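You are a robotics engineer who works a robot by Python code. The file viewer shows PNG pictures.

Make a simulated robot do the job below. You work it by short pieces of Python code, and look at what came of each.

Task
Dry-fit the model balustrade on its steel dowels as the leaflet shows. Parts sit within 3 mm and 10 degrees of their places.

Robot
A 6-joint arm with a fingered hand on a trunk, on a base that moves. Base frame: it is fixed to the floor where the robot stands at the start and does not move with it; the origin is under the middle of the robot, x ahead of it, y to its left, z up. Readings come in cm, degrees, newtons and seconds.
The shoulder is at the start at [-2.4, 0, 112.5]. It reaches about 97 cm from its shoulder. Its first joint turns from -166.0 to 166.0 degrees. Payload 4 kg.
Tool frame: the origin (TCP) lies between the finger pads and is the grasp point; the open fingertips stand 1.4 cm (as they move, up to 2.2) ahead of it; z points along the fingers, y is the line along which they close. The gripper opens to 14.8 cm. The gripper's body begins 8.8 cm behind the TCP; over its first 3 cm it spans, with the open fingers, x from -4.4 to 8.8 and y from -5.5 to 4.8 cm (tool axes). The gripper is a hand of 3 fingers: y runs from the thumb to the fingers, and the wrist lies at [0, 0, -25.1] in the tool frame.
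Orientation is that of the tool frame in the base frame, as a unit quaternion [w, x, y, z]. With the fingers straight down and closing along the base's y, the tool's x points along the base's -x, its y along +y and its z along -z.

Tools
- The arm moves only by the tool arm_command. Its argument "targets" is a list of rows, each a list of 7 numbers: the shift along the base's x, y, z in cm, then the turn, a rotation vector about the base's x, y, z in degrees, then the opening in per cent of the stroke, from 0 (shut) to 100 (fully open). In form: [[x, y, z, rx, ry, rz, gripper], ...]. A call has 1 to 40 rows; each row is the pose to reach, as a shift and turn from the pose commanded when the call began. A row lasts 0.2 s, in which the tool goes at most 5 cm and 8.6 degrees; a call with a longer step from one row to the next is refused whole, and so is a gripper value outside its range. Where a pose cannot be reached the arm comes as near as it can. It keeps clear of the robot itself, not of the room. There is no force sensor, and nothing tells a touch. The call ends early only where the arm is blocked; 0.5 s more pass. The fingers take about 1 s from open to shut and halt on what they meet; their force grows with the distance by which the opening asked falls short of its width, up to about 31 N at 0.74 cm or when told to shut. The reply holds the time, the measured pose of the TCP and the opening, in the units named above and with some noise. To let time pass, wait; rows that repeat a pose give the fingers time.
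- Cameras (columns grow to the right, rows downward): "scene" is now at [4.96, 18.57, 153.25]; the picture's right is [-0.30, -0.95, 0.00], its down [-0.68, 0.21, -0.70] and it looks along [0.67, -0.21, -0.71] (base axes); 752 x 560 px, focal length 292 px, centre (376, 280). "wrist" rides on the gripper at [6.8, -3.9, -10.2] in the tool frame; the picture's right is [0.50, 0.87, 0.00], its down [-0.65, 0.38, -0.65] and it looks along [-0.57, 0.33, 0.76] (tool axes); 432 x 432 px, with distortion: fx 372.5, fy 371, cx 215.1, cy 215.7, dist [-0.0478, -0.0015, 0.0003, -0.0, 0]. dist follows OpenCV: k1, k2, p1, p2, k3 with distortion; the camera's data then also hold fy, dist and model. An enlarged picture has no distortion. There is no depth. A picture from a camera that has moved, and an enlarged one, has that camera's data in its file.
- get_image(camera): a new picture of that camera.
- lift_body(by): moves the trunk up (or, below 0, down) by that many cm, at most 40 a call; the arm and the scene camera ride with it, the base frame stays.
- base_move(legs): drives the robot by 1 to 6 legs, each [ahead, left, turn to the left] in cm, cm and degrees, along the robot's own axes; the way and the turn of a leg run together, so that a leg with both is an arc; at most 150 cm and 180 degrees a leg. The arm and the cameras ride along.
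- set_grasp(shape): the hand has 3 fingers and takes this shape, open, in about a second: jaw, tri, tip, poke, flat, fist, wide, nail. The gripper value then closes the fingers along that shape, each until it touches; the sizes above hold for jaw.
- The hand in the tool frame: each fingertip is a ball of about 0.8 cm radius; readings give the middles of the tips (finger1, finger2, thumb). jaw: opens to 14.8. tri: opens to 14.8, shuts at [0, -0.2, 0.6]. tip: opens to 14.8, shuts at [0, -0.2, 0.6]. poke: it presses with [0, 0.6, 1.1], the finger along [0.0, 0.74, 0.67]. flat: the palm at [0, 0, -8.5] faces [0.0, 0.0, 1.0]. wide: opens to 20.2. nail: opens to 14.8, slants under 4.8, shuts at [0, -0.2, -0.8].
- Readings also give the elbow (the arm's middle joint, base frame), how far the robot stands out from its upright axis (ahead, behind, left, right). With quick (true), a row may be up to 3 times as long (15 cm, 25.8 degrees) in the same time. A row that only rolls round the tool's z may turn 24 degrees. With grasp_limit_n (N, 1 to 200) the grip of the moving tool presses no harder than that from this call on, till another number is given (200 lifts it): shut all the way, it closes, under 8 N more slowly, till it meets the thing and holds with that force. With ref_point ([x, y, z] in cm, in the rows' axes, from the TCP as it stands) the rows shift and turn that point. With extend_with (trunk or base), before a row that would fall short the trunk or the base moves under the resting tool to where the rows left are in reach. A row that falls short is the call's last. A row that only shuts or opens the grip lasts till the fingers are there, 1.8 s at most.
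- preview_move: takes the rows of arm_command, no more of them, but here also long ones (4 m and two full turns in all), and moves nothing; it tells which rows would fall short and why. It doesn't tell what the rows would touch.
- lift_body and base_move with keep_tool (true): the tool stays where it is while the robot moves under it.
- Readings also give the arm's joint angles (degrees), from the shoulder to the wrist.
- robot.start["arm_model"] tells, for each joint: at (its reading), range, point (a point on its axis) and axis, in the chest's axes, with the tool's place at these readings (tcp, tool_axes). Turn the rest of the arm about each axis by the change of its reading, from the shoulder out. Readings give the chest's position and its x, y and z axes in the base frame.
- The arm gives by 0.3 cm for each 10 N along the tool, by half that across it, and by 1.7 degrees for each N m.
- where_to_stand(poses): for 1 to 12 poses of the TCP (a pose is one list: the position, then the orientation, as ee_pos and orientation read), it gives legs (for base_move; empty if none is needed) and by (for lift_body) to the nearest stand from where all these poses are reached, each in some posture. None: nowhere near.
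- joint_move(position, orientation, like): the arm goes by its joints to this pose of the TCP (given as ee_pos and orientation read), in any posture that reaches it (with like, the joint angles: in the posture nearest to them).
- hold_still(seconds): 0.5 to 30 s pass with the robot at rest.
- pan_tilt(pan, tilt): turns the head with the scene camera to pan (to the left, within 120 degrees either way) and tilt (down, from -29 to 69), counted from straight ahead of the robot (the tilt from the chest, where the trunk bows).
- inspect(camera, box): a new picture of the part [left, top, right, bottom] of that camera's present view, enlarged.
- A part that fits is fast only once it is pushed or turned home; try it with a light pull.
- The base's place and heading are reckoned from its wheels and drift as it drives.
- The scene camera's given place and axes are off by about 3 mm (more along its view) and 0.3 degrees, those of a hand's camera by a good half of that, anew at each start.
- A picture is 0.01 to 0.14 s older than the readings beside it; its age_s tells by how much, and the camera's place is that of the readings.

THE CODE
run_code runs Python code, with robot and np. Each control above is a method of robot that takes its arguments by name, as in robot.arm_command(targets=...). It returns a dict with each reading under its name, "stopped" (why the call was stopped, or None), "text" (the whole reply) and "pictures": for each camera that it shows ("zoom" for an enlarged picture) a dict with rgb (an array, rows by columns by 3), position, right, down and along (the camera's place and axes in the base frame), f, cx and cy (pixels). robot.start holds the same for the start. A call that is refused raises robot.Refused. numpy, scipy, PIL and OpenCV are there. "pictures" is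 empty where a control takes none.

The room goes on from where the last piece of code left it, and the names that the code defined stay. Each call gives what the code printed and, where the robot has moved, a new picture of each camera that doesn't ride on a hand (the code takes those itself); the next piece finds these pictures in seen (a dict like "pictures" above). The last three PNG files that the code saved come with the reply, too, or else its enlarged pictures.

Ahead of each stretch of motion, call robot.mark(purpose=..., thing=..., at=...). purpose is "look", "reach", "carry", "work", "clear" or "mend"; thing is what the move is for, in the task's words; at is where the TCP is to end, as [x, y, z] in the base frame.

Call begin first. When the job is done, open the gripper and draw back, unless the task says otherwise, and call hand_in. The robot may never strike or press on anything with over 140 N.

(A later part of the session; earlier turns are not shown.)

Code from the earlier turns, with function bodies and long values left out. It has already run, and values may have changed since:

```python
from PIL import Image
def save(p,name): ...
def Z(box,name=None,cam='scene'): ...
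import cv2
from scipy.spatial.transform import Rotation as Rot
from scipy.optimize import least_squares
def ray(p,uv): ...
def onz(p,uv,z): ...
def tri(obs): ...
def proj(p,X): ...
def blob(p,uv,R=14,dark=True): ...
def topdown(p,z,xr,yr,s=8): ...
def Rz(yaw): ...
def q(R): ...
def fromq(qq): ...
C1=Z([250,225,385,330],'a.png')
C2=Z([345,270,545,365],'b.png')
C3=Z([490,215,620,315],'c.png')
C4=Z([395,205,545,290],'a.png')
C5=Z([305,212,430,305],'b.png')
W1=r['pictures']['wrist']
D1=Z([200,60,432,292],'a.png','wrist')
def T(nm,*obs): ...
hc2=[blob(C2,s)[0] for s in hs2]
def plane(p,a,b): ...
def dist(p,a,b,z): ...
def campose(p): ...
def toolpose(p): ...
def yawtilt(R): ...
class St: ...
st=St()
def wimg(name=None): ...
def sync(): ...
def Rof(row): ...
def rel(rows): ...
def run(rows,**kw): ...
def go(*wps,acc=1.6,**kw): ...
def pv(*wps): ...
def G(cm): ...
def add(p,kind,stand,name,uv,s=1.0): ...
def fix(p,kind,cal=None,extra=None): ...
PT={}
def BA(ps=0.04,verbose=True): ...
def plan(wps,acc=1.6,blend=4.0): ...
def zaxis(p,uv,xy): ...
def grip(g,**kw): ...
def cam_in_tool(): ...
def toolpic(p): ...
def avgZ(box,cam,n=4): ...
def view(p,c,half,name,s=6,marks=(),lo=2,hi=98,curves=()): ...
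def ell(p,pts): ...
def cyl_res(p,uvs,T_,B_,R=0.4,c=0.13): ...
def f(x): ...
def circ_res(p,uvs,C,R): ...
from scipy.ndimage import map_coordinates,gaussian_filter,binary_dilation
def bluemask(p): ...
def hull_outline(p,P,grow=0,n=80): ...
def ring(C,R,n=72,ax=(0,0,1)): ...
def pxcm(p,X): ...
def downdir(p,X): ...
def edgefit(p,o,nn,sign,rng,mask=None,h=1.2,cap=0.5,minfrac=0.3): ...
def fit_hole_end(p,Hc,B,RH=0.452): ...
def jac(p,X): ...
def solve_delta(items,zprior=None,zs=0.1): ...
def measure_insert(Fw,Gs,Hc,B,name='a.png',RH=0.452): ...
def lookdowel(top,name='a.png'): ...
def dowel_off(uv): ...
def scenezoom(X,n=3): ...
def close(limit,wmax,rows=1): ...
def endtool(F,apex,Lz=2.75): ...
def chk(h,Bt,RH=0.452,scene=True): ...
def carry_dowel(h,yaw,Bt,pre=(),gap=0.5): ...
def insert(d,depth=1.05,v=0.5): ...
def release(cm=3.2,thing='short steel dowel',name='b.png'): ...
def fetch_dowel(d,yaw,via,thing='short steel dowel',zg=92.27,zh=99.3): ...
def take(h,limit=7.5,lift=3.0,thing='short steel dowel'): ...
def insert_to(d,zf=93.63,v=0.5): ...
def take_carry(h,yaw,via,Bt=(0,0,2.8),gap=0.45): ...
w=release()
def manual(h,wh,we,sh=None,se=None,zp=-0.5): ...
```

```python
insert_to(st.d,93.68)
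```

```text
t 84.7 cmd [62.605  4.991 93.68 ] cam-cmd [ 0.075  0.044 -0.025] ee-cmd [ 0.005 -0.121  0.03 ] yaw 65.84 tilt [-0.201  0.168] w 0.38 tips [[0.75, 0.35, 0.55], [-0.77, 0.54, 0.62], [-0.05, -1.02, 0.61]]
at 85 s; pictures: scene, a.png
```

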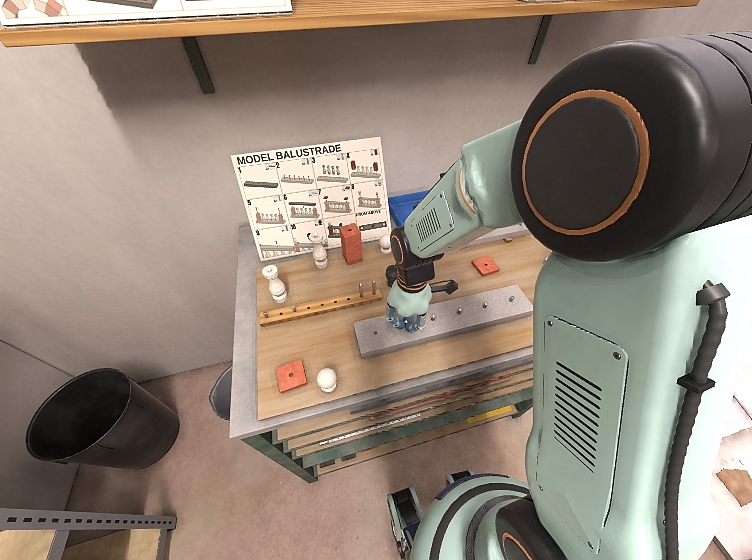

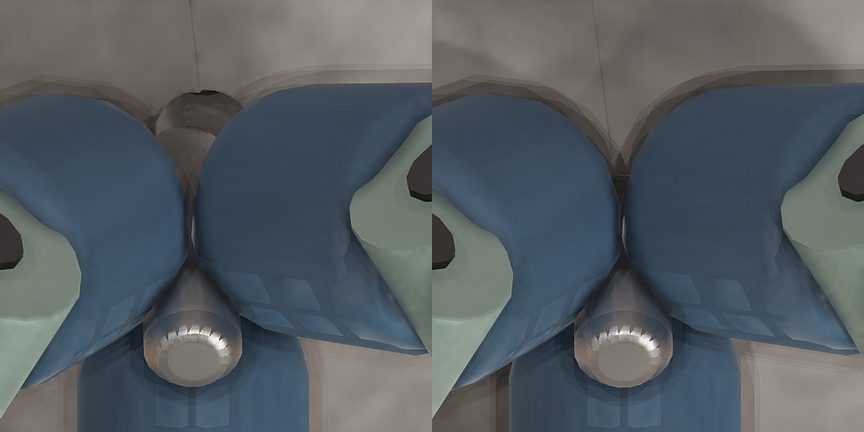

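```python
w=release();assert w>2.3
fetch_dowel(PT['d2'],68,[dict(p=(65.5,24,101),yaw=68,b=5)],zh=100)
```

```text
t 86.8 cmd [62.605  4.991 93.68 ] cam-cmd [ 0.082  0.039 -0.053] ee-cmd [ 0.015 -0.121  0.01 ] yaw 65.83 tilt [-0.228  0.144] w 3.06 tips [[1.91, 1.2, 0.58], [-1.93, 1.1, 0.61], [0.04, -2.43, 0.61]]
t 90.1 cmd [70.01  32.432 92.27 ] cam-cmd [ 0.012  0.004 -0.059] ee-cmd [-0.04   0.038  0.05 ] yaw 68.15 tilt [-0.055  0.06 ] w 3.25 tips [[2.04, 1.26, 0.59], [-2.14, 1.23, 0.63], [0.04, -2.43, 0.61]]
at 90 s; pictures: scene, b.png, a.png
```

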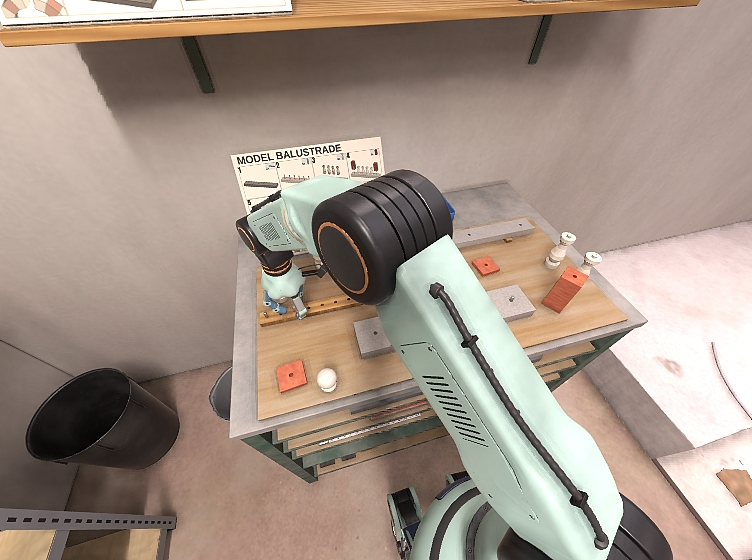

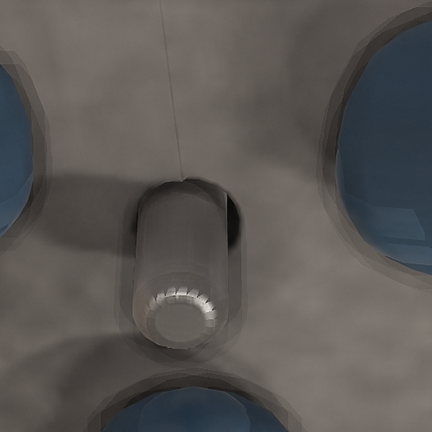

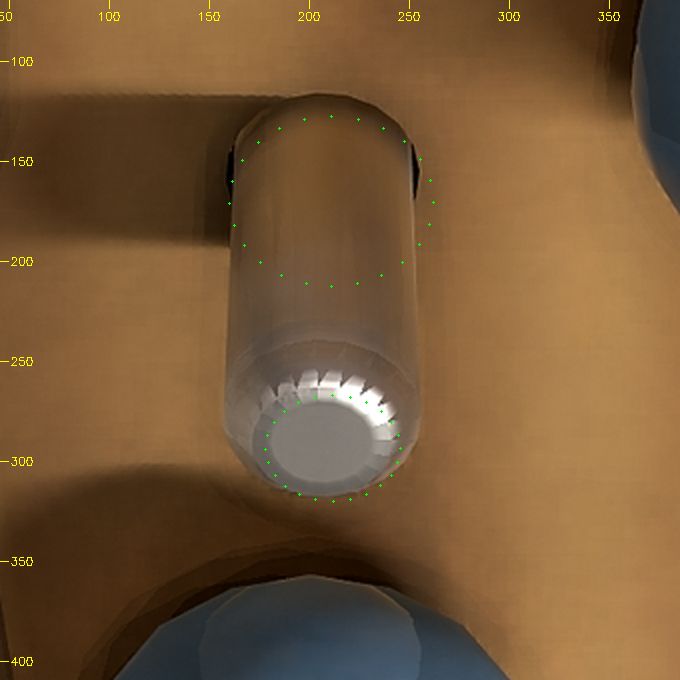

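```python
take_carry(PT['h0'],82,[dict(p=(64.5,25,100),yaw=72,b=4)])
```

```text
t 93.6 cmd [70.01  32.432 92.27 ] cam-cmd [ 0.018 -0.017 -0.041] ee-cmd [-0.03   0.018  0.06 ] yaw 68.15 tilt [-0.089  0.066] w 0.39 tips [[0.9, 0.5, 0.48], [-0.84, 0.49, 0.49], [0.04, -0.78, 0.55]]
tip mean [0.033 0.07  0.507]
t 96.4 cmd [61.304 12.39  95.132] cam-cmd [ 0.108  0.014 -0.122] ee-cmd [-0.004 -0.05  -0.052] yaw 82.06 tilt [-0.178  0.169] w 0.44 tips [[0.9, 0.5, 0.48], [-0.84, 0.49, 0.49], [-0.05, -0.7, 0.53]]
w hole [198.762 176.42 ] end [199.918 168.59 ] [0.18 0.11]
s hole [377.649 281.161] end [376.076 273.078] [0.21 0.17]
hole-end [-0.112  0.112 -0.202] res [ 3.585 -2.692 -5.517 -3.766  0.836]
at 96 s; pictures: scene, a.png, b.png
```

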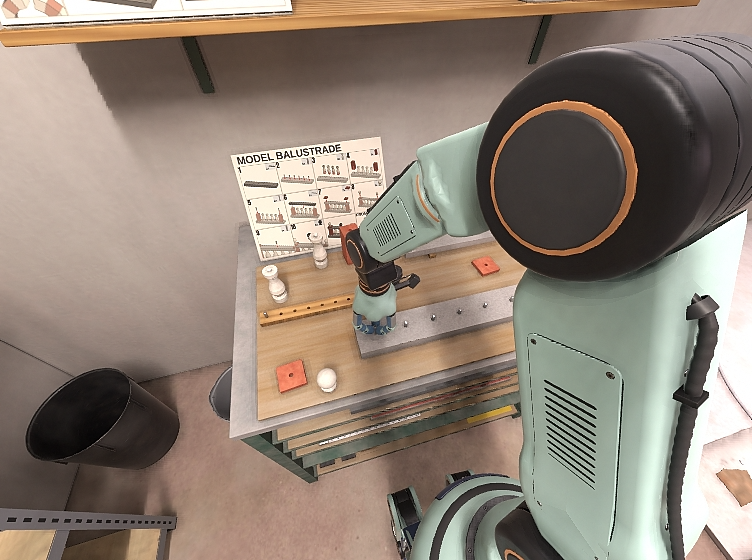

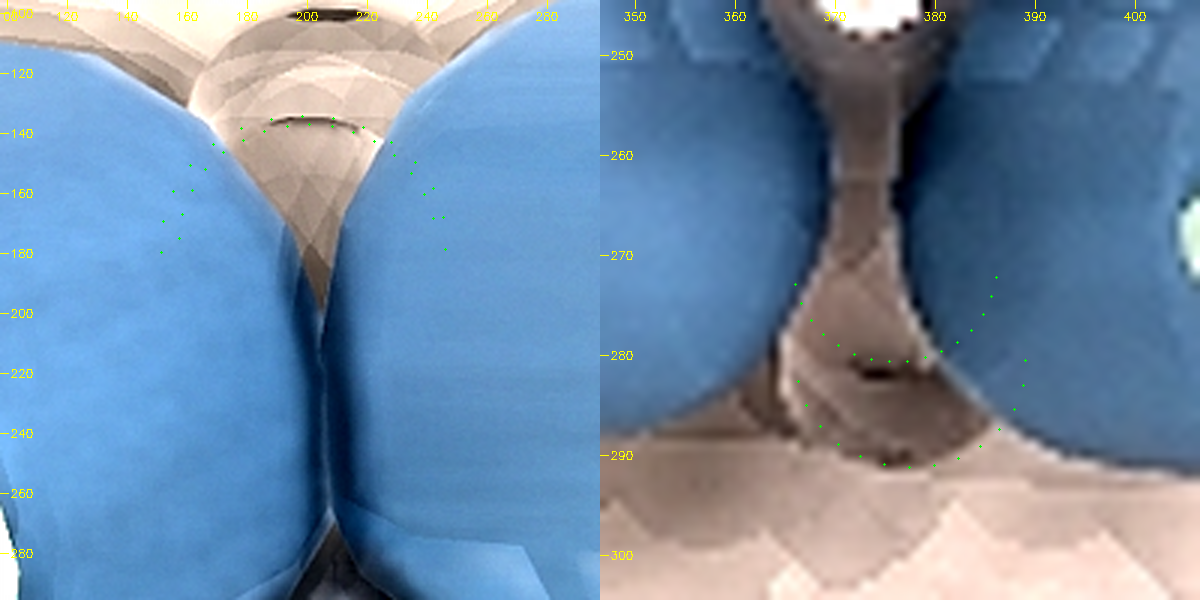

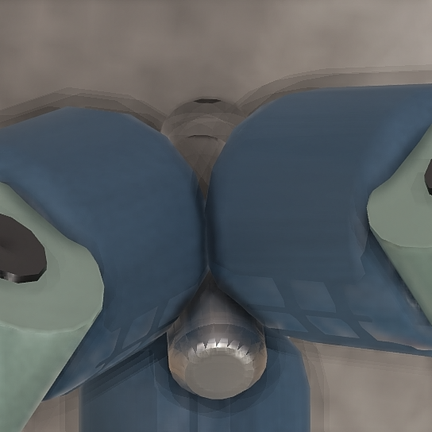

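```python
st.d=manual(PT['h0'],(205,140.5),(201,167),(376.5,281),(375.5,273.5))
assert np.hypot(*st.d[:2])<0.2
insert_to(st.d,93.68)
```

```text
[-0.042 -0.016 -0.493] [ 0.223 -0.177 -0.475 -0.302  0.068]
t 97.7 cmd [61.261 12.374 93.68 ] cam-cmd [ 0.091 -0.018 -0.075] ee-cmd [-0.041 -0.104 -0.06 ] yaw 81.91 tilt [-0.133  0.143] w 0.43 tips [[0.9, 0.5, 0.48], [-0.84, 0.49, 0.49], [-0.08, -0.76, 0.6]]
at 98 s; pictures: scene, a.png
```

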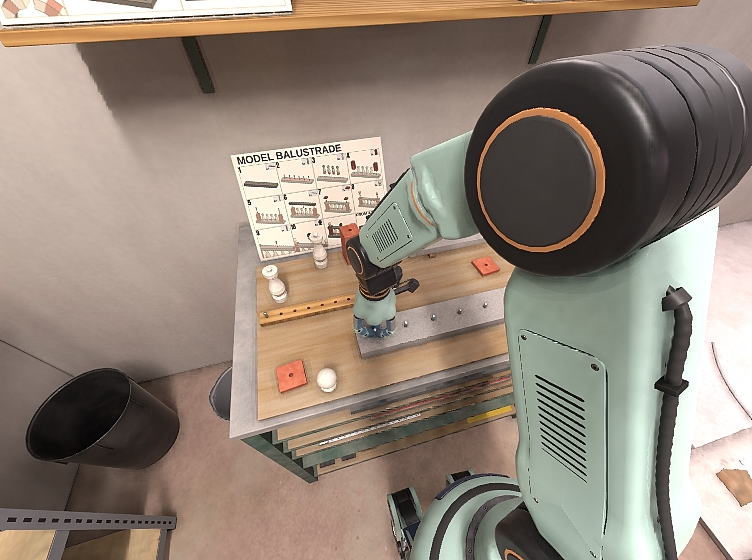

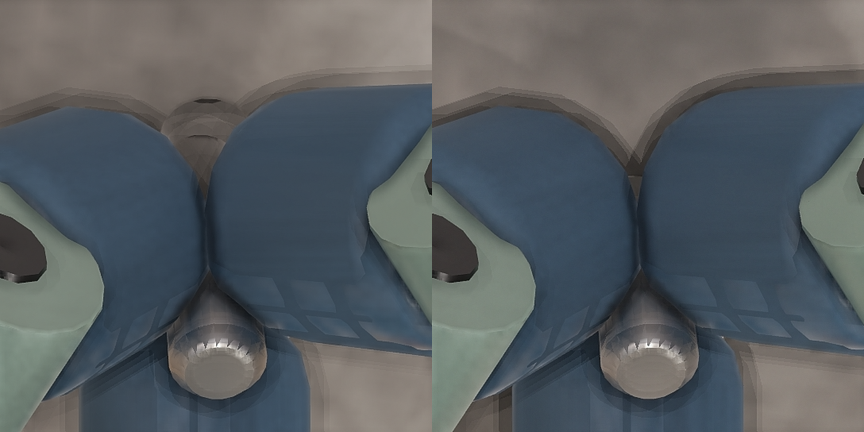

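```python
w=release();assert w>2.3
S=lambda p:fix(p,'s');W=lambda p:fix(p,'w')
T('pierL hole',(S(C5),blob(C5,(271,108),R=18)[0]),(W(W1),(253,295)))
T('pierL bottom',(S(C5),(346,293)),(W(D1),(75,312)))
T('pierL bottom2',(S(C5),(258,319)),(W(D1),(123,324)))
T('capR hole',(S(C4),(456,366)),(W(W1),(29,52)))
T('rack bot',(S(C1),(720,403)),(W(D1),(167,164)))
T('bal2 top',(S(C5),(63,130)),(W(W1),(307,314)))
c=onz(S(C2),(61,414),91.88);print(c,zaxis(S(C2),(64,436),c));c=onz(S(C2),(718,251),91.88);print(c,zaxis(S(C2),(706,273),c))
E2=avgZ([225,250,350,344],'scene');view(E2,(300,210),150,'a.png',s=3,lo=0.2,hi=99.8)
view(C3,(400,200),130,'c.png',s=3,lo=0.2,hi=99.8);
```

```text
t 99.6 cmd [61.261 12.374 93.68 ] cam-cmd [ 0.082 -0.006 -0.084] ee-cmd [-0.051 -0.084 -0.06 ] yaw 81.91 tilt [-0.136  0.134] w 3.01 tips [[1.68, 0.89, 0.44], [-1.57, 0.91, 0.41], [0.0, -2.1, 0.52]]
pierL hole [89.496 17.442 99.857] [0.02 0.02]
pierL bottom [87.849 14.476 89.164] [0.05 0.05]
pierL bottom2 [86.396 18.869 89.029] [0.04 0.04]
capR hole [ 82.706 -21.572  90.058] [0.01 0.01]
rack bot [72.877  9.847 88.891] [0.1 0.1]
bal2 top [ 87.701  26.684 100.314] [0.28 0.28]
[56.381 15.885 91.88 ] (np.float64(88.85312963018757), np.float64(0.059586108003189205))
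[ 65.017 -28.201  91.88 ] (np.float64(89.43598968607071), np.float64(0.20369829791808342))
at 100 s; pictures: scene, b.png, a.png, c.png
```

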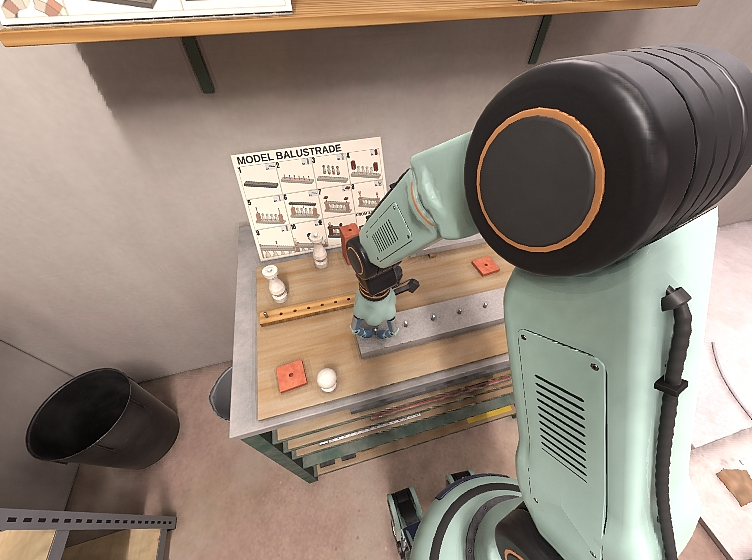

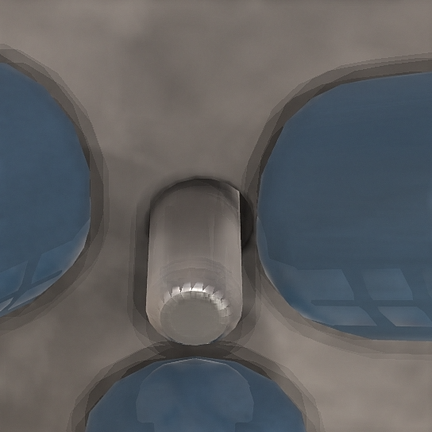

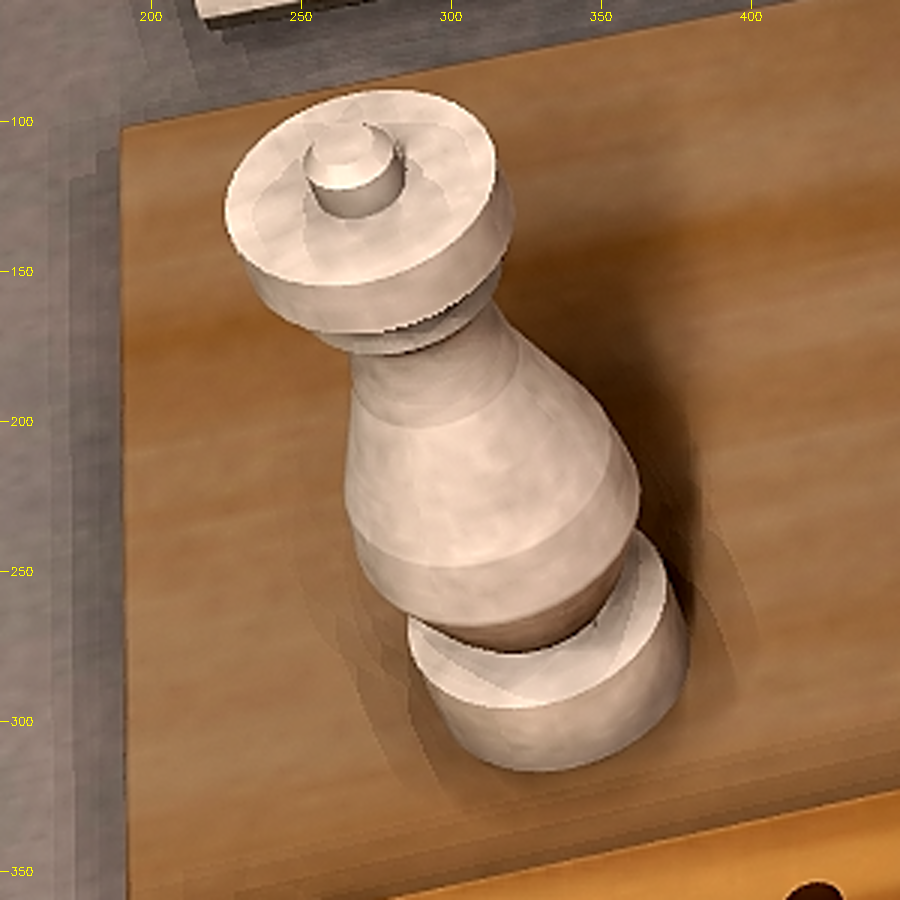

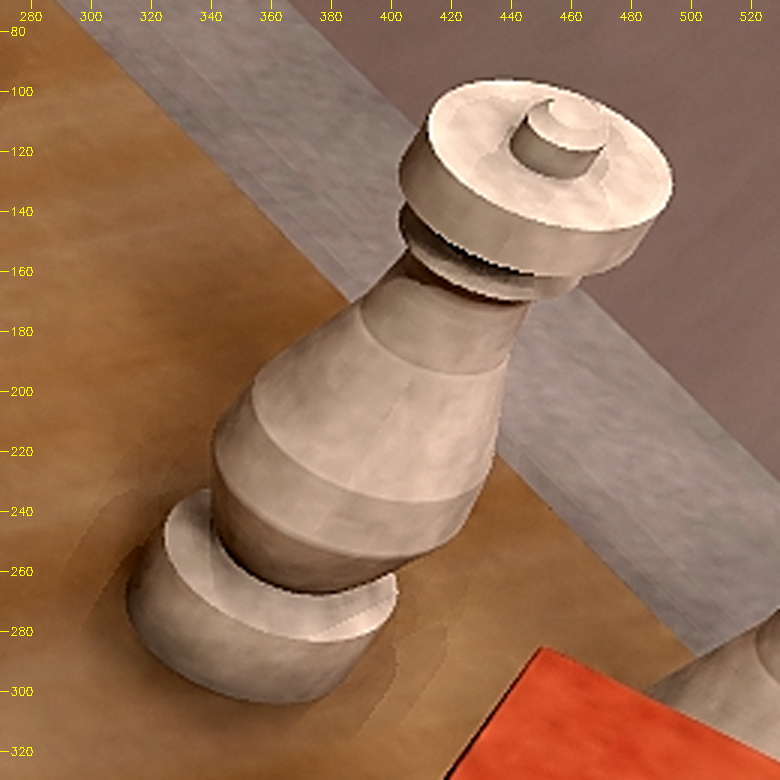

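```python
ZB=89.07
def d2u(pts,u0,v0,s): return np.array(pts,float)/s-0.5+[u0,v0]
rings1=[[(226,210),(385,90),(497,165),(330,284),(440,255),(280,122)],[(370,333),(270,305),(480,280),(514,215)],[(440,566),(540,540),(612,450),(370,545)],[(380,595),(470,625),(570,590),(640,505)],[(408,630),(500,708),(600,685),(666,590),(440,688)],[(535,771),(460,740),(620,750),(690,660)]]
rings3=[[(427,120),(500,79),(672,185),(590,230),(500,210),(600,103)],[(400,175),(460,240),(560,276),(620,265)],[(254,400),(300,465),(400,502),(460,493)],[(212,455),(270,525),(370,557),(440,543)],[(165,535),(220,610),(310,641),(397,590)],[(127,595),(180,670),(280,703),(340,685)]]
data=[(S(E2),[d2u(r_,150,60,3) for r_ in rings1]),(S(C3),[d2u(r_,270,70,3) for r_ in rings3])]
def f(x):
    zs=np.r_[x[4:9],ZB];rs=x[9:15];out=[]
    for k,(p,rg) in enumerate(data):
        for j,pts in enumerate(rg): out.append(circ_res(p,pts,np.r_[x[2*k:2*k+2],zs[j]],rs[j]))
    out.append([(rs[0]-rs[1])*5,(rs[4]-rs[5])*5]);return np.concatenate(out)
s=least_squares(f,[75.7,37,82.6,-41.4,99.8,98.8,94,93,90.5,1.8,1.8,1.9,2.1,2,2]);x=s.x
print(x[:4],x[4:9]-ZB,x[9:],np.abs(s.fun).max())
BAL={1:x[:2].copy(),3:x[2:4].copy()}
ztop=x[4]
print(zaxis(S(E2),d2u([(347,145)],150,60,3)[0],x[:2]))
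BAL[4]=onz(S(C3),(590,234),ztop)[:2];BAL[2]=onz(S(C5),(66,144),ztop)[:2];print(BAL)
```

```text
[ 75.67   37.1    82.278 -41.208] [10.958 10.049  4.969  3.75   1.56 ] [1.814 1.815 1.893 2.009 1.892 1.891] 0.0964759855647026
(np.float64(100.84143015606523), np.float64(0.035629432527935836))
{1: array([75.67, 37.1 ]), 3: array([ 82.278, -41.208]), 4: array([ 74.48 , -43.627]), 2: array([87.497, 26.658])}
at 100 s; pictures: none, as the robot has not moved
```

```python
PROF=[(0,1.9),(1.56,1.9),(3.75,2.03),(4.97,1.9),(10.0,1.81),(10.9,1.81)]
def lookbal(zfoot,name='a.png',off=(0,0),prof=PROF):
    F=avgZ([66,66,366,366],'wrist',2);fw=W(F);st.F=F
    c=st.pm[:2]+off
    view(F,(216,216),216,name,s=2,curves=[proj(fw,ring([c[0],c[1],zfoot+z],r_,48)) for z,r_ in prof[:4]],lo=0.2,hi=99.8)
b=BAL[1];p_=st.p.copy()
robot.mark(purpose='reach',thing='baluster',at=[b[0],b[1],93.8])
go(dict(p=p_+[0,0,5],b=2.5,v=3),dict(p=(68,27,106),yaw=28,g=G(5.4),b=5),dict(p=(b[0],b[1],105.5),yaw=11,b=2.2),dict(p=(b[0],b[1],93.82),v=2.2))
lookbal(ZB);save(st.w,'w.png')
```

```text
t 103.6 cmd [75.67 37.1  93.82] cam-cmd [ 0.07  -0.151 -0.175] ee-cmd [ 0.1  -0.12 -0.18] yaw 11.04 tilt [0.046 0.005] w 5.35 tips [[2.94, 1.72, 0.57], [-3.0, 1.69, 0.6], [-0.06, -3.51, 0.62]]
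at 104 s; pictures: scene, a.png, w.png
```

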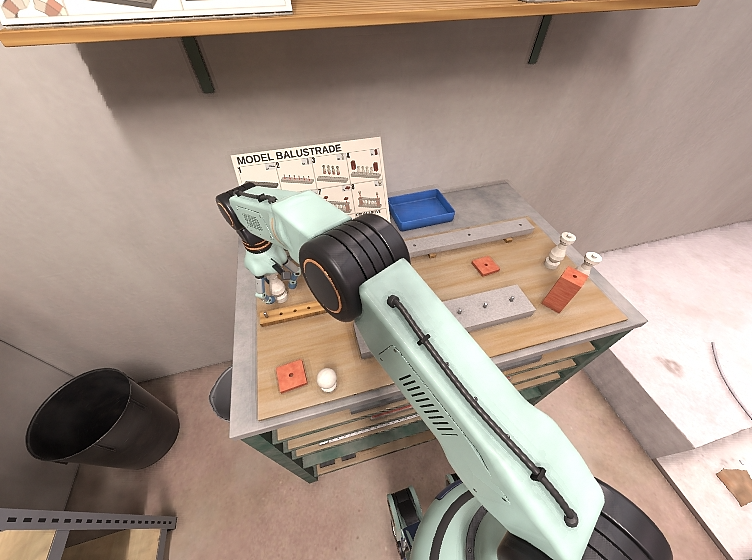

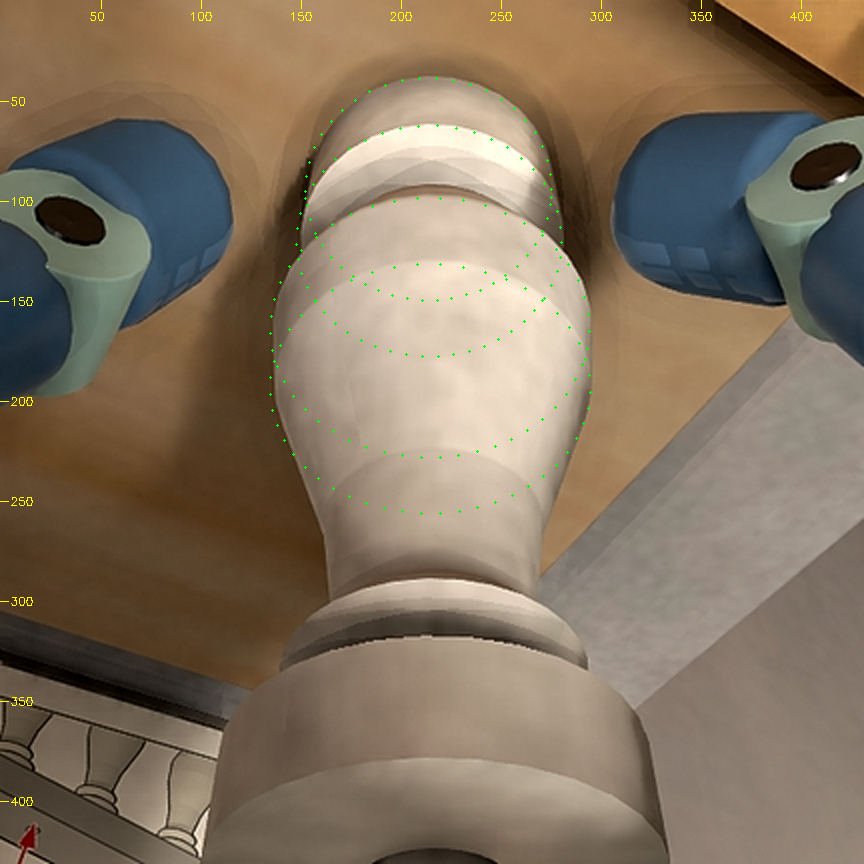

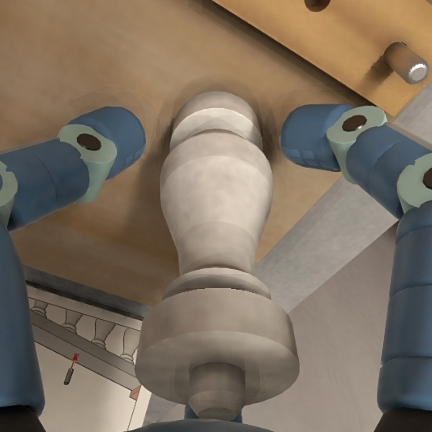

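```python
REF=avgZ([16,16,416,416],'wrist',3);REFz=st.pm[2]-ZB
w=close(7.5,4.3,rows=8)
lookbal(ZB);save(st.w,'w.png')
```

```text
t 106.1 cmd [75.67 37.1  93.82] cam-cmd [ 0.077 -0.155 -0.158] ee-cmd [ 0.11 -0.12 -0.16] yaw 11.06 tilt [-0.003 -0.021] w 3.65 tips [[2.25, 1.28, 0.49], [-2.2, 1.24, 0.52], [-0.02, -2.36, 0.58]]
at 106 s; pictures: scene, a.png, w.png
```

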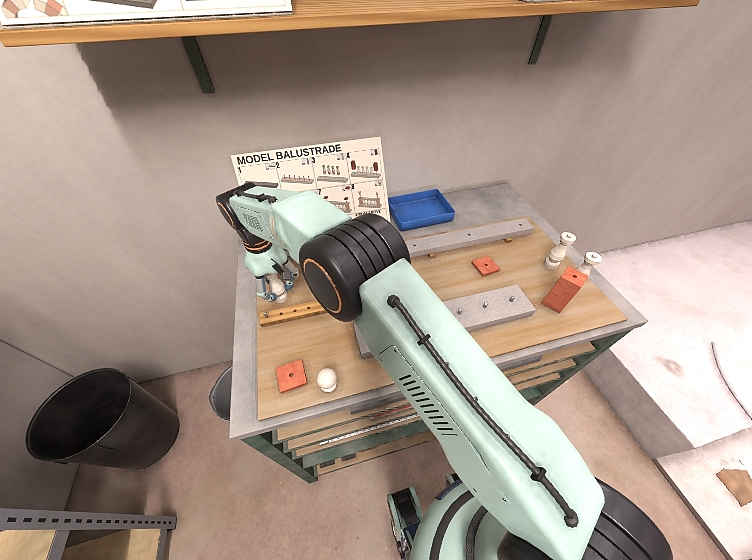

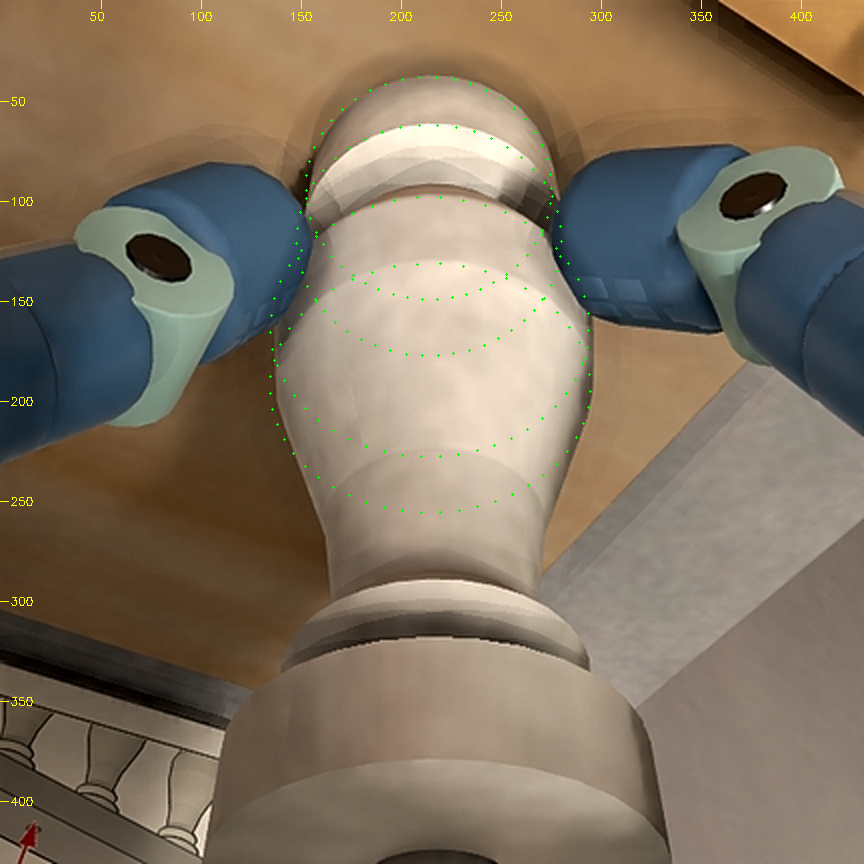

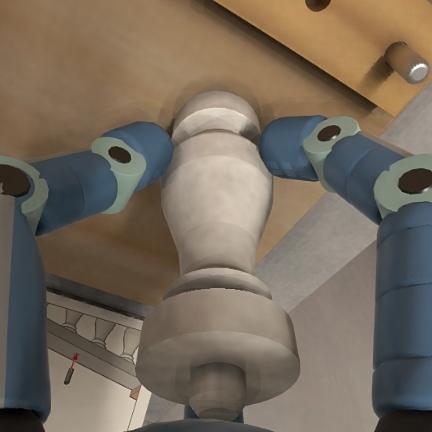

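```python
ZP=91.88
def carry_to(h,zfoot,Bt,pre,yaw=None,up=3.5,lean=(0,0,0),v=1.2):
    yaw=st.yaw if yaw is None else yaw
    Rf=Rot.from_rotvec(lean,degrees=True)*Rz(yaw)
    tgt=np.array([h[0]-0.02,h[1]+0.02,zfoot])-Rf.apply(Bt)
    go(*(list(pre)+[dict(p=tgt+[0,0,up],yaw=yaw,b=2.5,lean=lean),dict(p=tgt,v=v,lean=lean)]),acc=1.3)
h=PT['h1'];p_=st.p.copy();Bt=np.array([0,0.03,4.59])
robot.mark(purpose='carry',thing='baluster',at=[h[0],h[1],96.5])
carry_to(h,93.9,Bt,[dict(p=p_+[0,0,2],v=1.5,b=0.2),dict(p=p_+[-1,-1,8.5],b=4),dict(p=(64.5,18,102.3),b=6)])
st.Fw=avgZ([16,0,416,400],'wrist',2);save(st.w,'w.png')
st.Gs=scenezoom(np.r_[h[:2],94]);save(st.Gs,'b.png')
lookbal(st.pm[2]-4.59)
```

```text
t 109.5 cmd [62.794  4.976 98.49 ] cam-cmd [-0.032 -0.199 -0.235] ee-cmd [-0.044 -0.176 -0.06 ] yaw 10.98 tilt [0.064 0.093] w 3.65 tips [[2.17, 1.3, 0.52], [-2.31, 1.39, 0.48], [-0.02, -2.36, 0.58]]
at 109 s; pictures: scene, w.png, b.png, a.png
```

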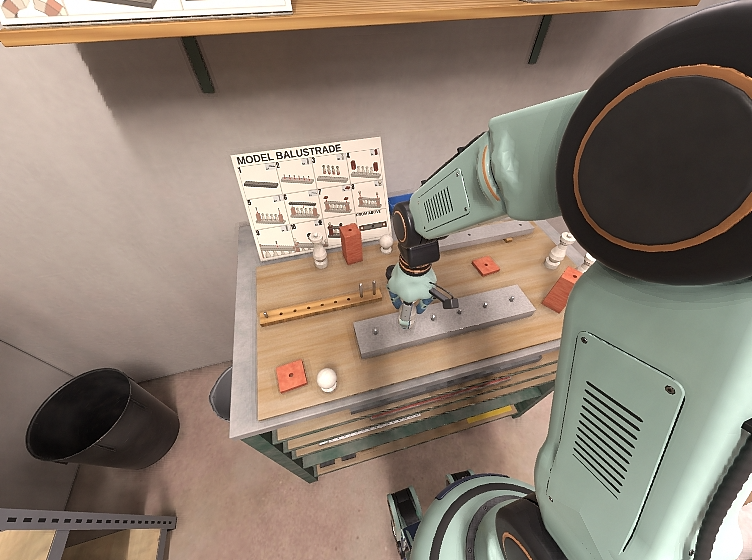

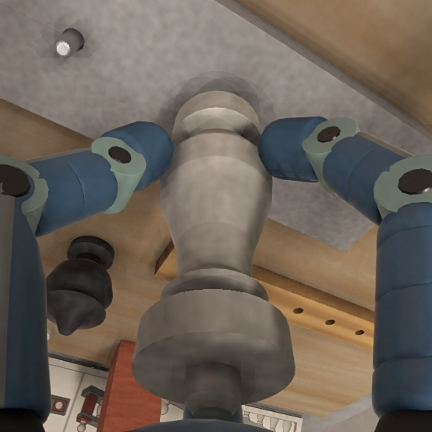

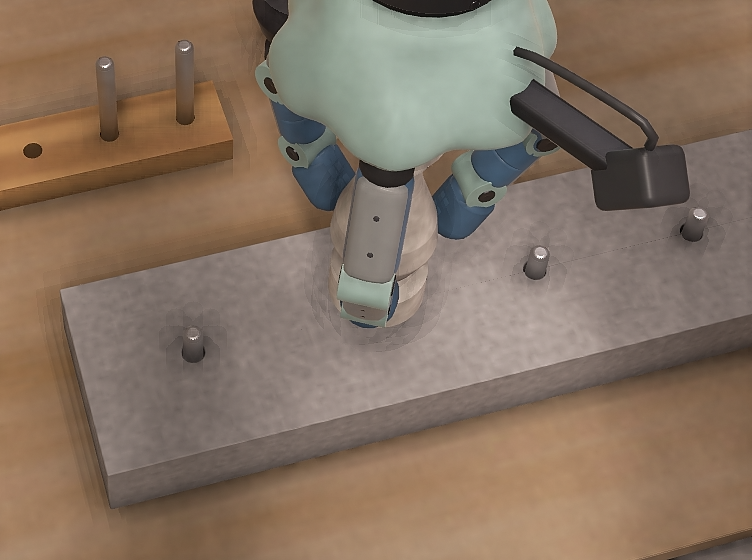

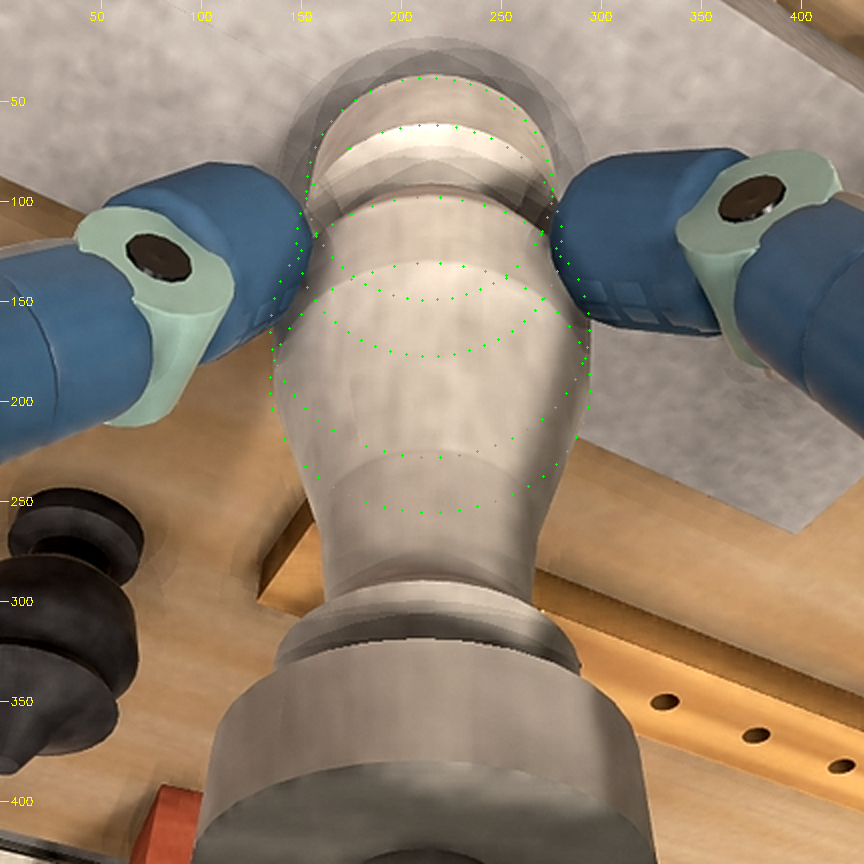

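```python
def gimg(p,sig=0.7):
    a=np.log(p['rgb'].astype(float)+15);return [gaussian_filter(a[...,k],sig) for k in range(3)]
def find_edges(p,uv,nn,rng,sign=0,g=None,h=1.0):
    g=g or gimg(p);ts=np.arange(-rng,rng+.01,0.25)
    P=uv[:,None]+ts[None,:,None]*nn[:,None];tg=np.stack([-nn[:,1],nn[:,0]],1)[:,None]
    D=0
    for o in (-1.5,0,1.5):
        Q=P+o*tg
        D=D+np.stack([map_coordinates(c,[(Q+h*nn[:,None])[...,1],(Q+h*nn[:,None])[...,0]],order=1,mode='nearest')-map_coordinates(c,[(Q-h*nn[:,None])[...,1],(Q-h*nn[:,None])[...,0]],order=1,mode='nearest') for c in g],-1)/3
    m=np.linalg.norm(D,axis=-1)/1.7+1.5*np.abs(D[...,0]-D[...,2])
    if sign: m=m*(D.mean(-1)*sign>0)
    m=m*np.exp(-0.5*(ts/(1.2*rng))**2)
    k=m.argmax(1);return uv+ts[k][:,None]*nn,m.max(1)
def seg(a,b,n):
    a=np.array(a,float);b=np.array(b,float);t=np.linspace(0.03,0.97,n)[:,None];return a+(b-a)*t,np.tile((b-a)/np.linalg.norm(b-a),(n,1))
def normals(p,P,Tg):
    uv=proj(p,P);t=proj(p,P+0.02*Tg)-uv;t/=np.linalg.norm(t,axis=1)[:,None];return uv,np.stack([t[:,1],-t[:,0]],1)
# plinth outline from the clean head picture
hh=np.array([PT['h%d'%i] for i in range(6)]);PC=hh.mean(0);ev=(hh[0]-hh[5]);ev[2]=0;ev/=np.linalg.norm(ev);eu=np.array([ev[1],-ev[0],0]);PC[2]=ZP
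print(PC,np.degrees(np.arctan2(eu[1],eu[0])),(hh-PC)@ev,(hh-PC)@eu)
def PL(u,v,z=0): return PC+u*eu+v*ev+np.array([0,0,z])
fs=S(C2)
for nm,a,b_,e in [('near',PL(-4.2,22.5),PL(-4.2,-22.5),eu),('far',PL(4.2,22.5),PL(4.2,-22.5),eu),('left',PL(-4.2,22.5),PL(4.2,22.5),ev),('right',PL(-4.2,-22.5),PL(4.2,-22.5),ev)]:
    P,Tg=seg(a,b_,30);uv,nn=normals(fs,P,Tg);f_,m=find_edges(fs,uv,nn,4)
    X=np.array([onz(fs,u,ZP) for u in f_]);x=(X-PC)@e;print(nm,np.median(x),x[:6].mean(),x[-6:].mean(),x.std())
X=np.array([onz(fs,u,ZP) for u in hc2]);print((X-PC)@eu,(X-PC)@ev)
```

```text
[64.845 -5.33  91.88 ] 11.212753375571275 [ 18.033  10.515   3.503  -3.505 -10.516 -18.03 ] [ 0.005  0.008 -0.005 -0.007 -0.007  0.005]
near -4.249836176238116 -4.2675846879153285 -4.234451469375558 0.013868025218592607
far 4.243101128185948 4.223650298857561 4.253806540349512 0.012052510071407322
left 22.54529148278722 22.537248351250923 22.53186818112037 0.009533430250001217
right -22.520132832514104 -22.5297161984172 -22.520356802986353 0.007561762285292744
[-0.004 -0.013  0.001  0.006 -0.003  0.013] [ 18.037  10.519   3.511  -3.511 -10.535 -18.042]
at 109 s; pictures: none, as the robot has not moved
```

```python
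HW,HL=4.246,22.53
def ringT(C,R,n=48,ax=(0,0,1)):
    P=ring(C,R,n,ax);Tg=np.roll(P,-1,0)-np.roll(P,1,0);return P,Tg/np.linalg.norm(Tg,axis=1)[:,None]
def nearhalf(p,C,R,n=48,ax=(0,0,1),lim=0.15):
    P,Tg=ringT(C,R,n,ax);d=p['position']-C;d[2]=0;d/=np.linalg.norm(d);k=((P-C)/R)@d>lim;return P[k],Tg[k]
def movecam(p,x,piv):
    o,Rc=campose(p);R=Rot.from_rotvec(x[3:6],degrees=True).as_matrix();d=dict(p)
    d['position']=R@(o-piv)+piv+x[:3];d['right'],d['down'],d['along']=(R@Rc).T;return d
def hullmask(p,P,grow=3):
    m=np.zeros(p['rgb'].shape[:2],'uint8');cv2.fillConvexPoly(m,cv2.convexHull(np.round(proj(p,P)).astype('int32')),1);return binary_dilation(m,iterations=grow)
def handmask(p):
    a=p['rgb'].astype(float);m=(a[...,2]>a[...,0]*1.13)|(a[...,1]>a[...,0]*1.06)
    m=cv2.morphologyEx(m.astype('uint8'),cv2.MORPH_OPEN,np.ones((3,3)));m=cv2.morphologyEx(m,cv2.MORPH_CLOSE,np.ones((15,15)))
    from scipy.ndimage import binary_fill_holes
    return binary_dilation(m>0,iterations=4)
def visible(p,P,mask):
    uv=proj(p,P);H_,W_=mask.shape;ok=(uv[:,0]>4)&(uv[:,0]<W_-5)&(uv[:,1]>4)&(uv[:,1]<H_-5)&((P-p['position'])@p['along']>1)
    ok[ok]=~mask[uv[ok,1].round().astype(int),uv[ok,0].round().astype(int)];return ok
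def plinth_edges(p,holes=(),vr=(-HL,HL)):
    E=[seg(PL(-HW,vr[1]),PL(-HW,vr[0]),70),seg(PL(HW,vr[1]),PL(HW,vr[0]),70)]
    if vr[1]>=HL:E.append(seg(PL(-HW,HL),PL(HW,HL),25))
    if vr[0]<=-HL:E.append(seg(PL(-HW,-HL),PL(HW,-HL),25))
    for i in holes: E.append(nearhalf(p,np.r_[PT['h%d'%i][:2],ZP],0.45,40,lim=-0.1))
    return np.vstack([e[0] for e in E]),np.vstack([e[1] for e in E])
def register(p,P,Tg,mask,piv,sp=0.12,sr=0.2,rngs=(6,3,2),thr=0.06):
    g=gimg(p);x=np.zeros(6)
    for rng in rngs:
        pc=movecam(p,x,piv);ok=visible(pc,P,mask);uv,nn=normals(pc,P[ok],Tg[ok]);f_,m=find_edges(p,uv,nn,rng,g=g);k=m>thr;Pk=P[ok][k];nk=nn[k];fk=f_[k]
        s=least_squares(lambda x:np.r_[((proj(movecam(p,x,piv),Pk)-fk)*nk).sum(1)/0.7,x[:3]/sp,x[3:]/sr],x,loss='cauchy');x=s.x
    e=s.fun[:-6]*0.7;print('reg',x,'n',len(e),'inl',int((np.abs(e)<1).sum()),'rms %.2f'%np.sqrt(np.mean(e[np.abs(e)<1]**2)))
    return movecam(p,x,piv),proj(movecam(p,x,piv),Pk)
def fit_lathe(views,C0,rings,sp=(0.3,0.3,0.08),st_=3.0,rngs=(6,3,2),t0=(0,0)):
    x=np.r_[C0,t0].astype(float);gs=[gimg(v[0]) for v in views]
    def pts(x,loc):
        R=Rot.from_rotvec([-x[4],x[3],0],degrees=True);return R.apply(loc)+x[:3]
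    for rng in rngs:
        dat=[]
        for (p,mask,idx),g in zip(views,gs):
            E=[nearhalf(p,np.array(C0)+[0,0,rings[i][0]],rings[i][1],72,lim=rings[i][2] if len(rings[i])>2 else 0.3) for i in idx]
            loc=np.vstack([e[0] for e in E])-C0;Tg=np.vstack([e[1] for e in E]);P=pts(x,loc);ok=visible(p,P,mask)
            uv,nn=normals(p,P[ok],Tg[ok]);f_,m=find_edges(p,uv,nn,rng,g=g);k=m>0.05;dat.append((p,loc[ok][k],nn[k],f_[k]))
        s=least_squares(lambda x:np.concatenate([((proj(p,pts(x,l))-f_)*nn).sum(1)/0.7 for p,l,nn,f_ in dat]+[(x[:3]-C0)/sp,(x[3:]-t0)/st_]),x,loss='cauchy');x=s.x
    e=s.fun[:-5]*0.7;print('lathe',x,'n',len(e),'inl',int((np.abs(e)<1).sum()),'rms %.2f'%np.sqrt(np.mean(e[np.abs(e)<1]**2)))
    return x,[proj(p,pts(x,l)) for p,l,_,_ in dat]
def show(p,curves,name,s=2,crop=None):
    a=p['rgb'].astype('float32');l,h=np.percentile(a,0.2),np.percentile(a,99.8);a=np.clip((a-l)/(h-l),0,1)*255
    u0,v0=(0,0) if crop is None else crop[:2]
    if crop is not None: a=a[crop[1]:crop[3],crop[0]:crop[2]]
    a=cv2.resize(a,None,fx=s,fy=s,interpolation=cv2.INTER_CUBIC).clip(0,255).astype('uint8').copy()
    for cu,col in zip(curves,[(0,255,0),(255,0,0),(255,255,0),(0,255,255)]):
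        for m in cu: cv2.circle(a,(int((m[0]-u0+.5)*s),int((m[1]-v0+.5)*s)),1,col,-1)
    Image.fromarray(a).save(name)
# ring sizes from the upright reference picture
fr=W(REF);c0=np.r_[toolpose(REF)[0][:2],ZB];mk=handmask(REF)
BR=[(0,1.9,0.2),(1.56,1.9,0.3),(4.97,1.9,0.4),(10.0,1.81,0.7),(10.9,1.81,0.5)]
xr,cu=fit_lathe([(fr,mk,range(5))],c0,BR,sp=(0.3,0.3,0.01),st_=0.3,rngs=(10,5,3));print(xr[:3]-c0)
show(REF,cu,'a.png')
```

```text
lathe [75.699 36.969 89.078 -0.067 -0.299] n 129 inl 106 rms 0.30
[-0.042  0.02   0.008]
at 109 s; pictures: a.png
```

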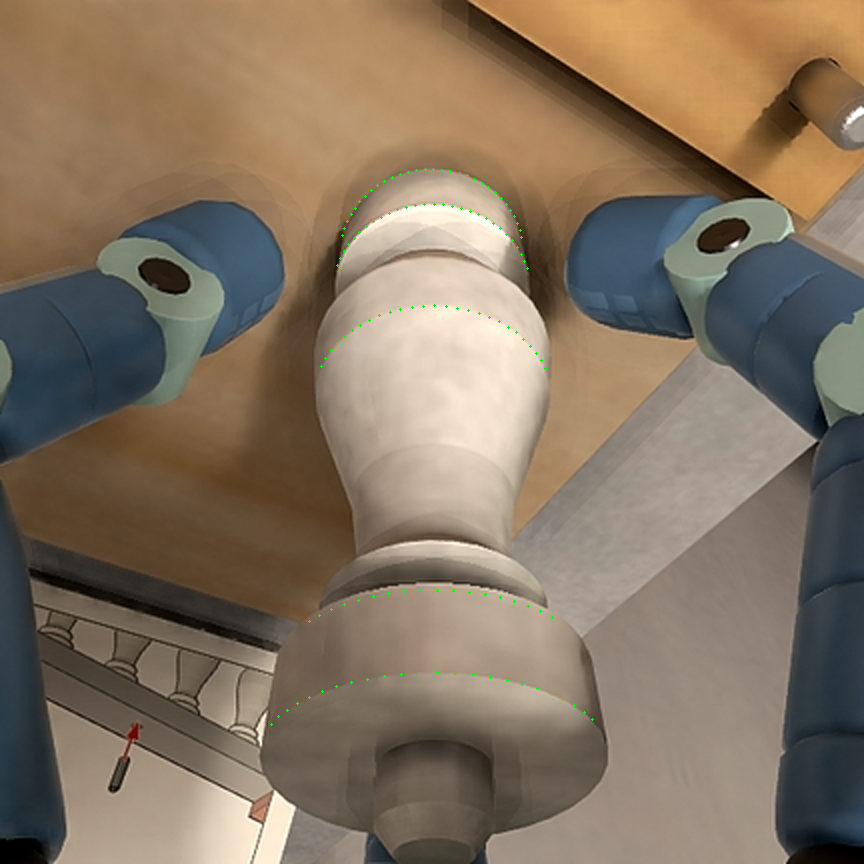

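```python
BR=[(0,1.89,0.2),(1.56,1.89,0.3),(4.97,1.9,0.4),(9.87,1.81,0.7),(10.9,1.81,0.5)]
xr,cu=fit_lathe([(fr,mk,range(5))],c0,BR,sp=(0.3,0.3,0.01),st_=0.3,rngs=(10,5,3));print(xr[:3]-c0)
def lathe_pts(C,prof): return np.vstack([ring(np.array(C)+[0,0,z],r_,24) for z,r_ in prof])
def bal_check(i,Bt,holes,others=(),zs=None,lean=None):
    Fw=avgZ([0,0,432,432],'wrist',3);fw=W(Fw);C0=st.pm+st.Rm.apply(Bt)
    mk=handmask(Fw);m2=mk|hullmask(fw,lathe_pts(C0,PROF),6)
    for o in others: m2|=hullmask(fw,lathe_pts(np.r_[PT['h%d'%o][:2],ZP],PROF),5)
    P,Tg=plinth_edges(fw,holes);fw2,c1=register(fw,P,Tg,m2,C0)
    x,c2=fit_lathe([(fw2,mk,range(5))],C0+(fw2['position']-fw['position']),BR,rngs=(8,4,2))
    show(Fw,[c1,c2[0]],'a.png')
    h=PT['h%d'%i];d=np.r_[h[:2],ZP+1.5]-x[:3];print('WRIST dowel top - foot',d,'tilt',x[3:])
    Gs=scenezoom(np.r_[h[:2],94]);fs=S(Gs);ms=handmask(Gs)|(Gs['rgb'].mean(2)<45);m3=ms|hullmask(fs,lathe_pts(C0,PROF),8)
    for o in others: m3|=hullmask(fs,lathe_pts(np.r_[PT['h%d'%o][:2],ZP],PROF),5)
    P,Tg=plinth_edges(fs,holes);fs2,c3=register(fs,P,Tg,m3,C0,sp=0.08,sr=0.05,rngs=(4,2))
    u=proj(fs2,x[:3]).astype(int)
    show(Gs,[c3,proj(fs2,ring(x[:3],1.89,60)),proj(fs2,ring(x[:3]+[0,0,1.56],1.89,60))],'b.png',s=4,crop=(u[0]-100,u[1]-100,u[0]+100,u[1]+70))
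    st.d=d;st.x=x;st.fs=fs2;st.Fw=Fw;return d
bal_check(1,Bt,[0,2])
```

```text
lathe [75.69  36.961 89.069  0.062 -0.166] n 129 inl 108 rms 0.29
[-0.05   0.012 -0.001]
reg [ 0.067  0.13   0.179 -0.021 -0.032  0.063] n 64 inl 63 rms 0.19
lathe [62.743  4.923 93.821  0.854 -0.183] n 122 inl 116 rms 0.40
WRIST dowel top - foot [ 0.066  0.063 -0.441] tilt [ 0.854 -0.183]
reg [ 0.017  0.003  0.04   0.009  0.019 -0.05 ] n 131 inl 128 rms 0.20
at 109 s; pictures: a.png, b.png
```

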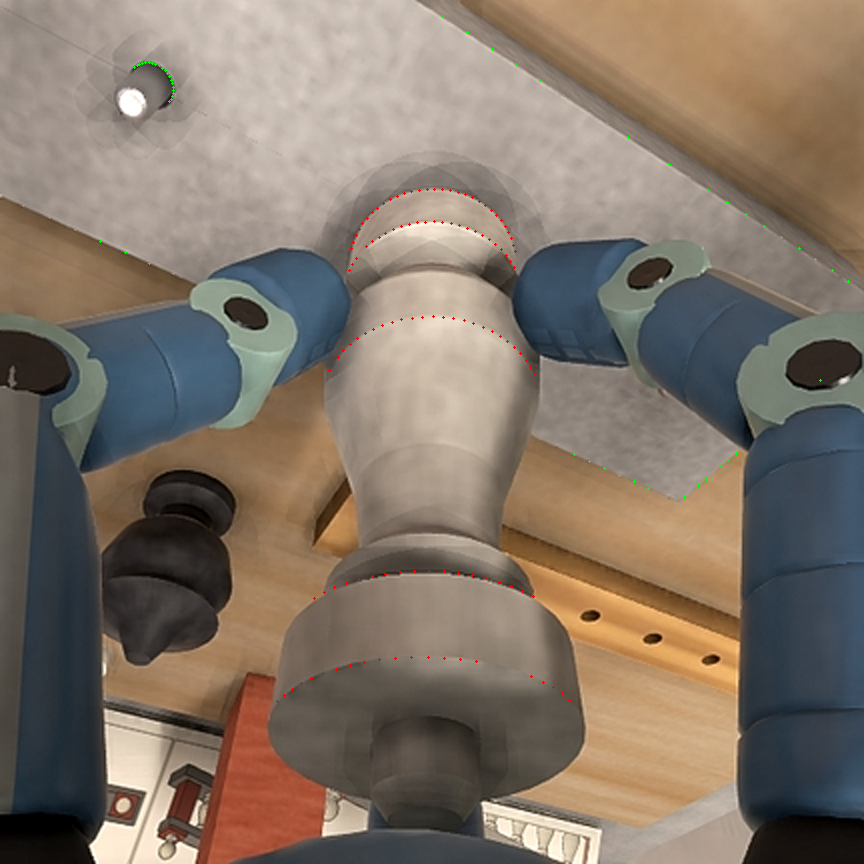

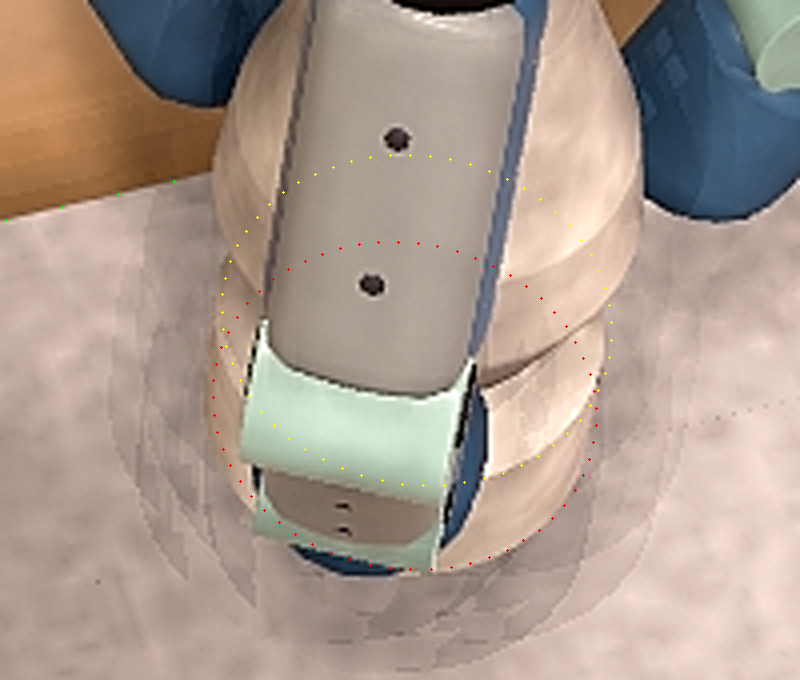

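```python
def inhand(Bt,rings=BR,name='a.png'):
    F=avgZ([0,0,432,432],'wrist',2);fw=W(F);pm,Rm=toolpose(F);C0=pm+Rm.apply(Bt)
    x,c=fit_lathe([(fw,handmask(F),range(len(rings)))],C0,rings,rngs=(8,4,2),sp=(0.3,0.3,0.3));show(F,c,name,s=1.5)
    b=Rm.inv().apply(x[:3]-pm);print('in hand',b);return b
b0=inhand(Bt)
p_=st.p.copy()
go(dict(p=p_+[0.09,0.03,-0.2],v=0.4,b=0.05),dict(p=p_+[0.09,0.03,-0.95],v=0.4))
b1=inhand(Bt)
```

```text
lathe [62.676  4.794 93.638  0.9   -0.195] n 122 inl 116 rms 0.41
in hand [0.075 0.039 4.617]
t 110.4 cmd [62.884  5.006 97.54 ] cam-cmd [ 0.075 -0.098 -0.087] ee-cmd [ 0.006 -0.006 -0.06 ] yaw 11.06 tilt [0.039 0.14 ] w 3.63 tips [[2.17, 1.3, 0.52], [-2.31, 1.39, 0.48], [-0.02, -2.36, 0.58]]
lathe [62.876  4.923 92.836  0.923 -0.184] n 124 inl 117 rms 0.38
in hand [0.074 0.041 4.617]
at 110 s; pictures: scene, a.png
```

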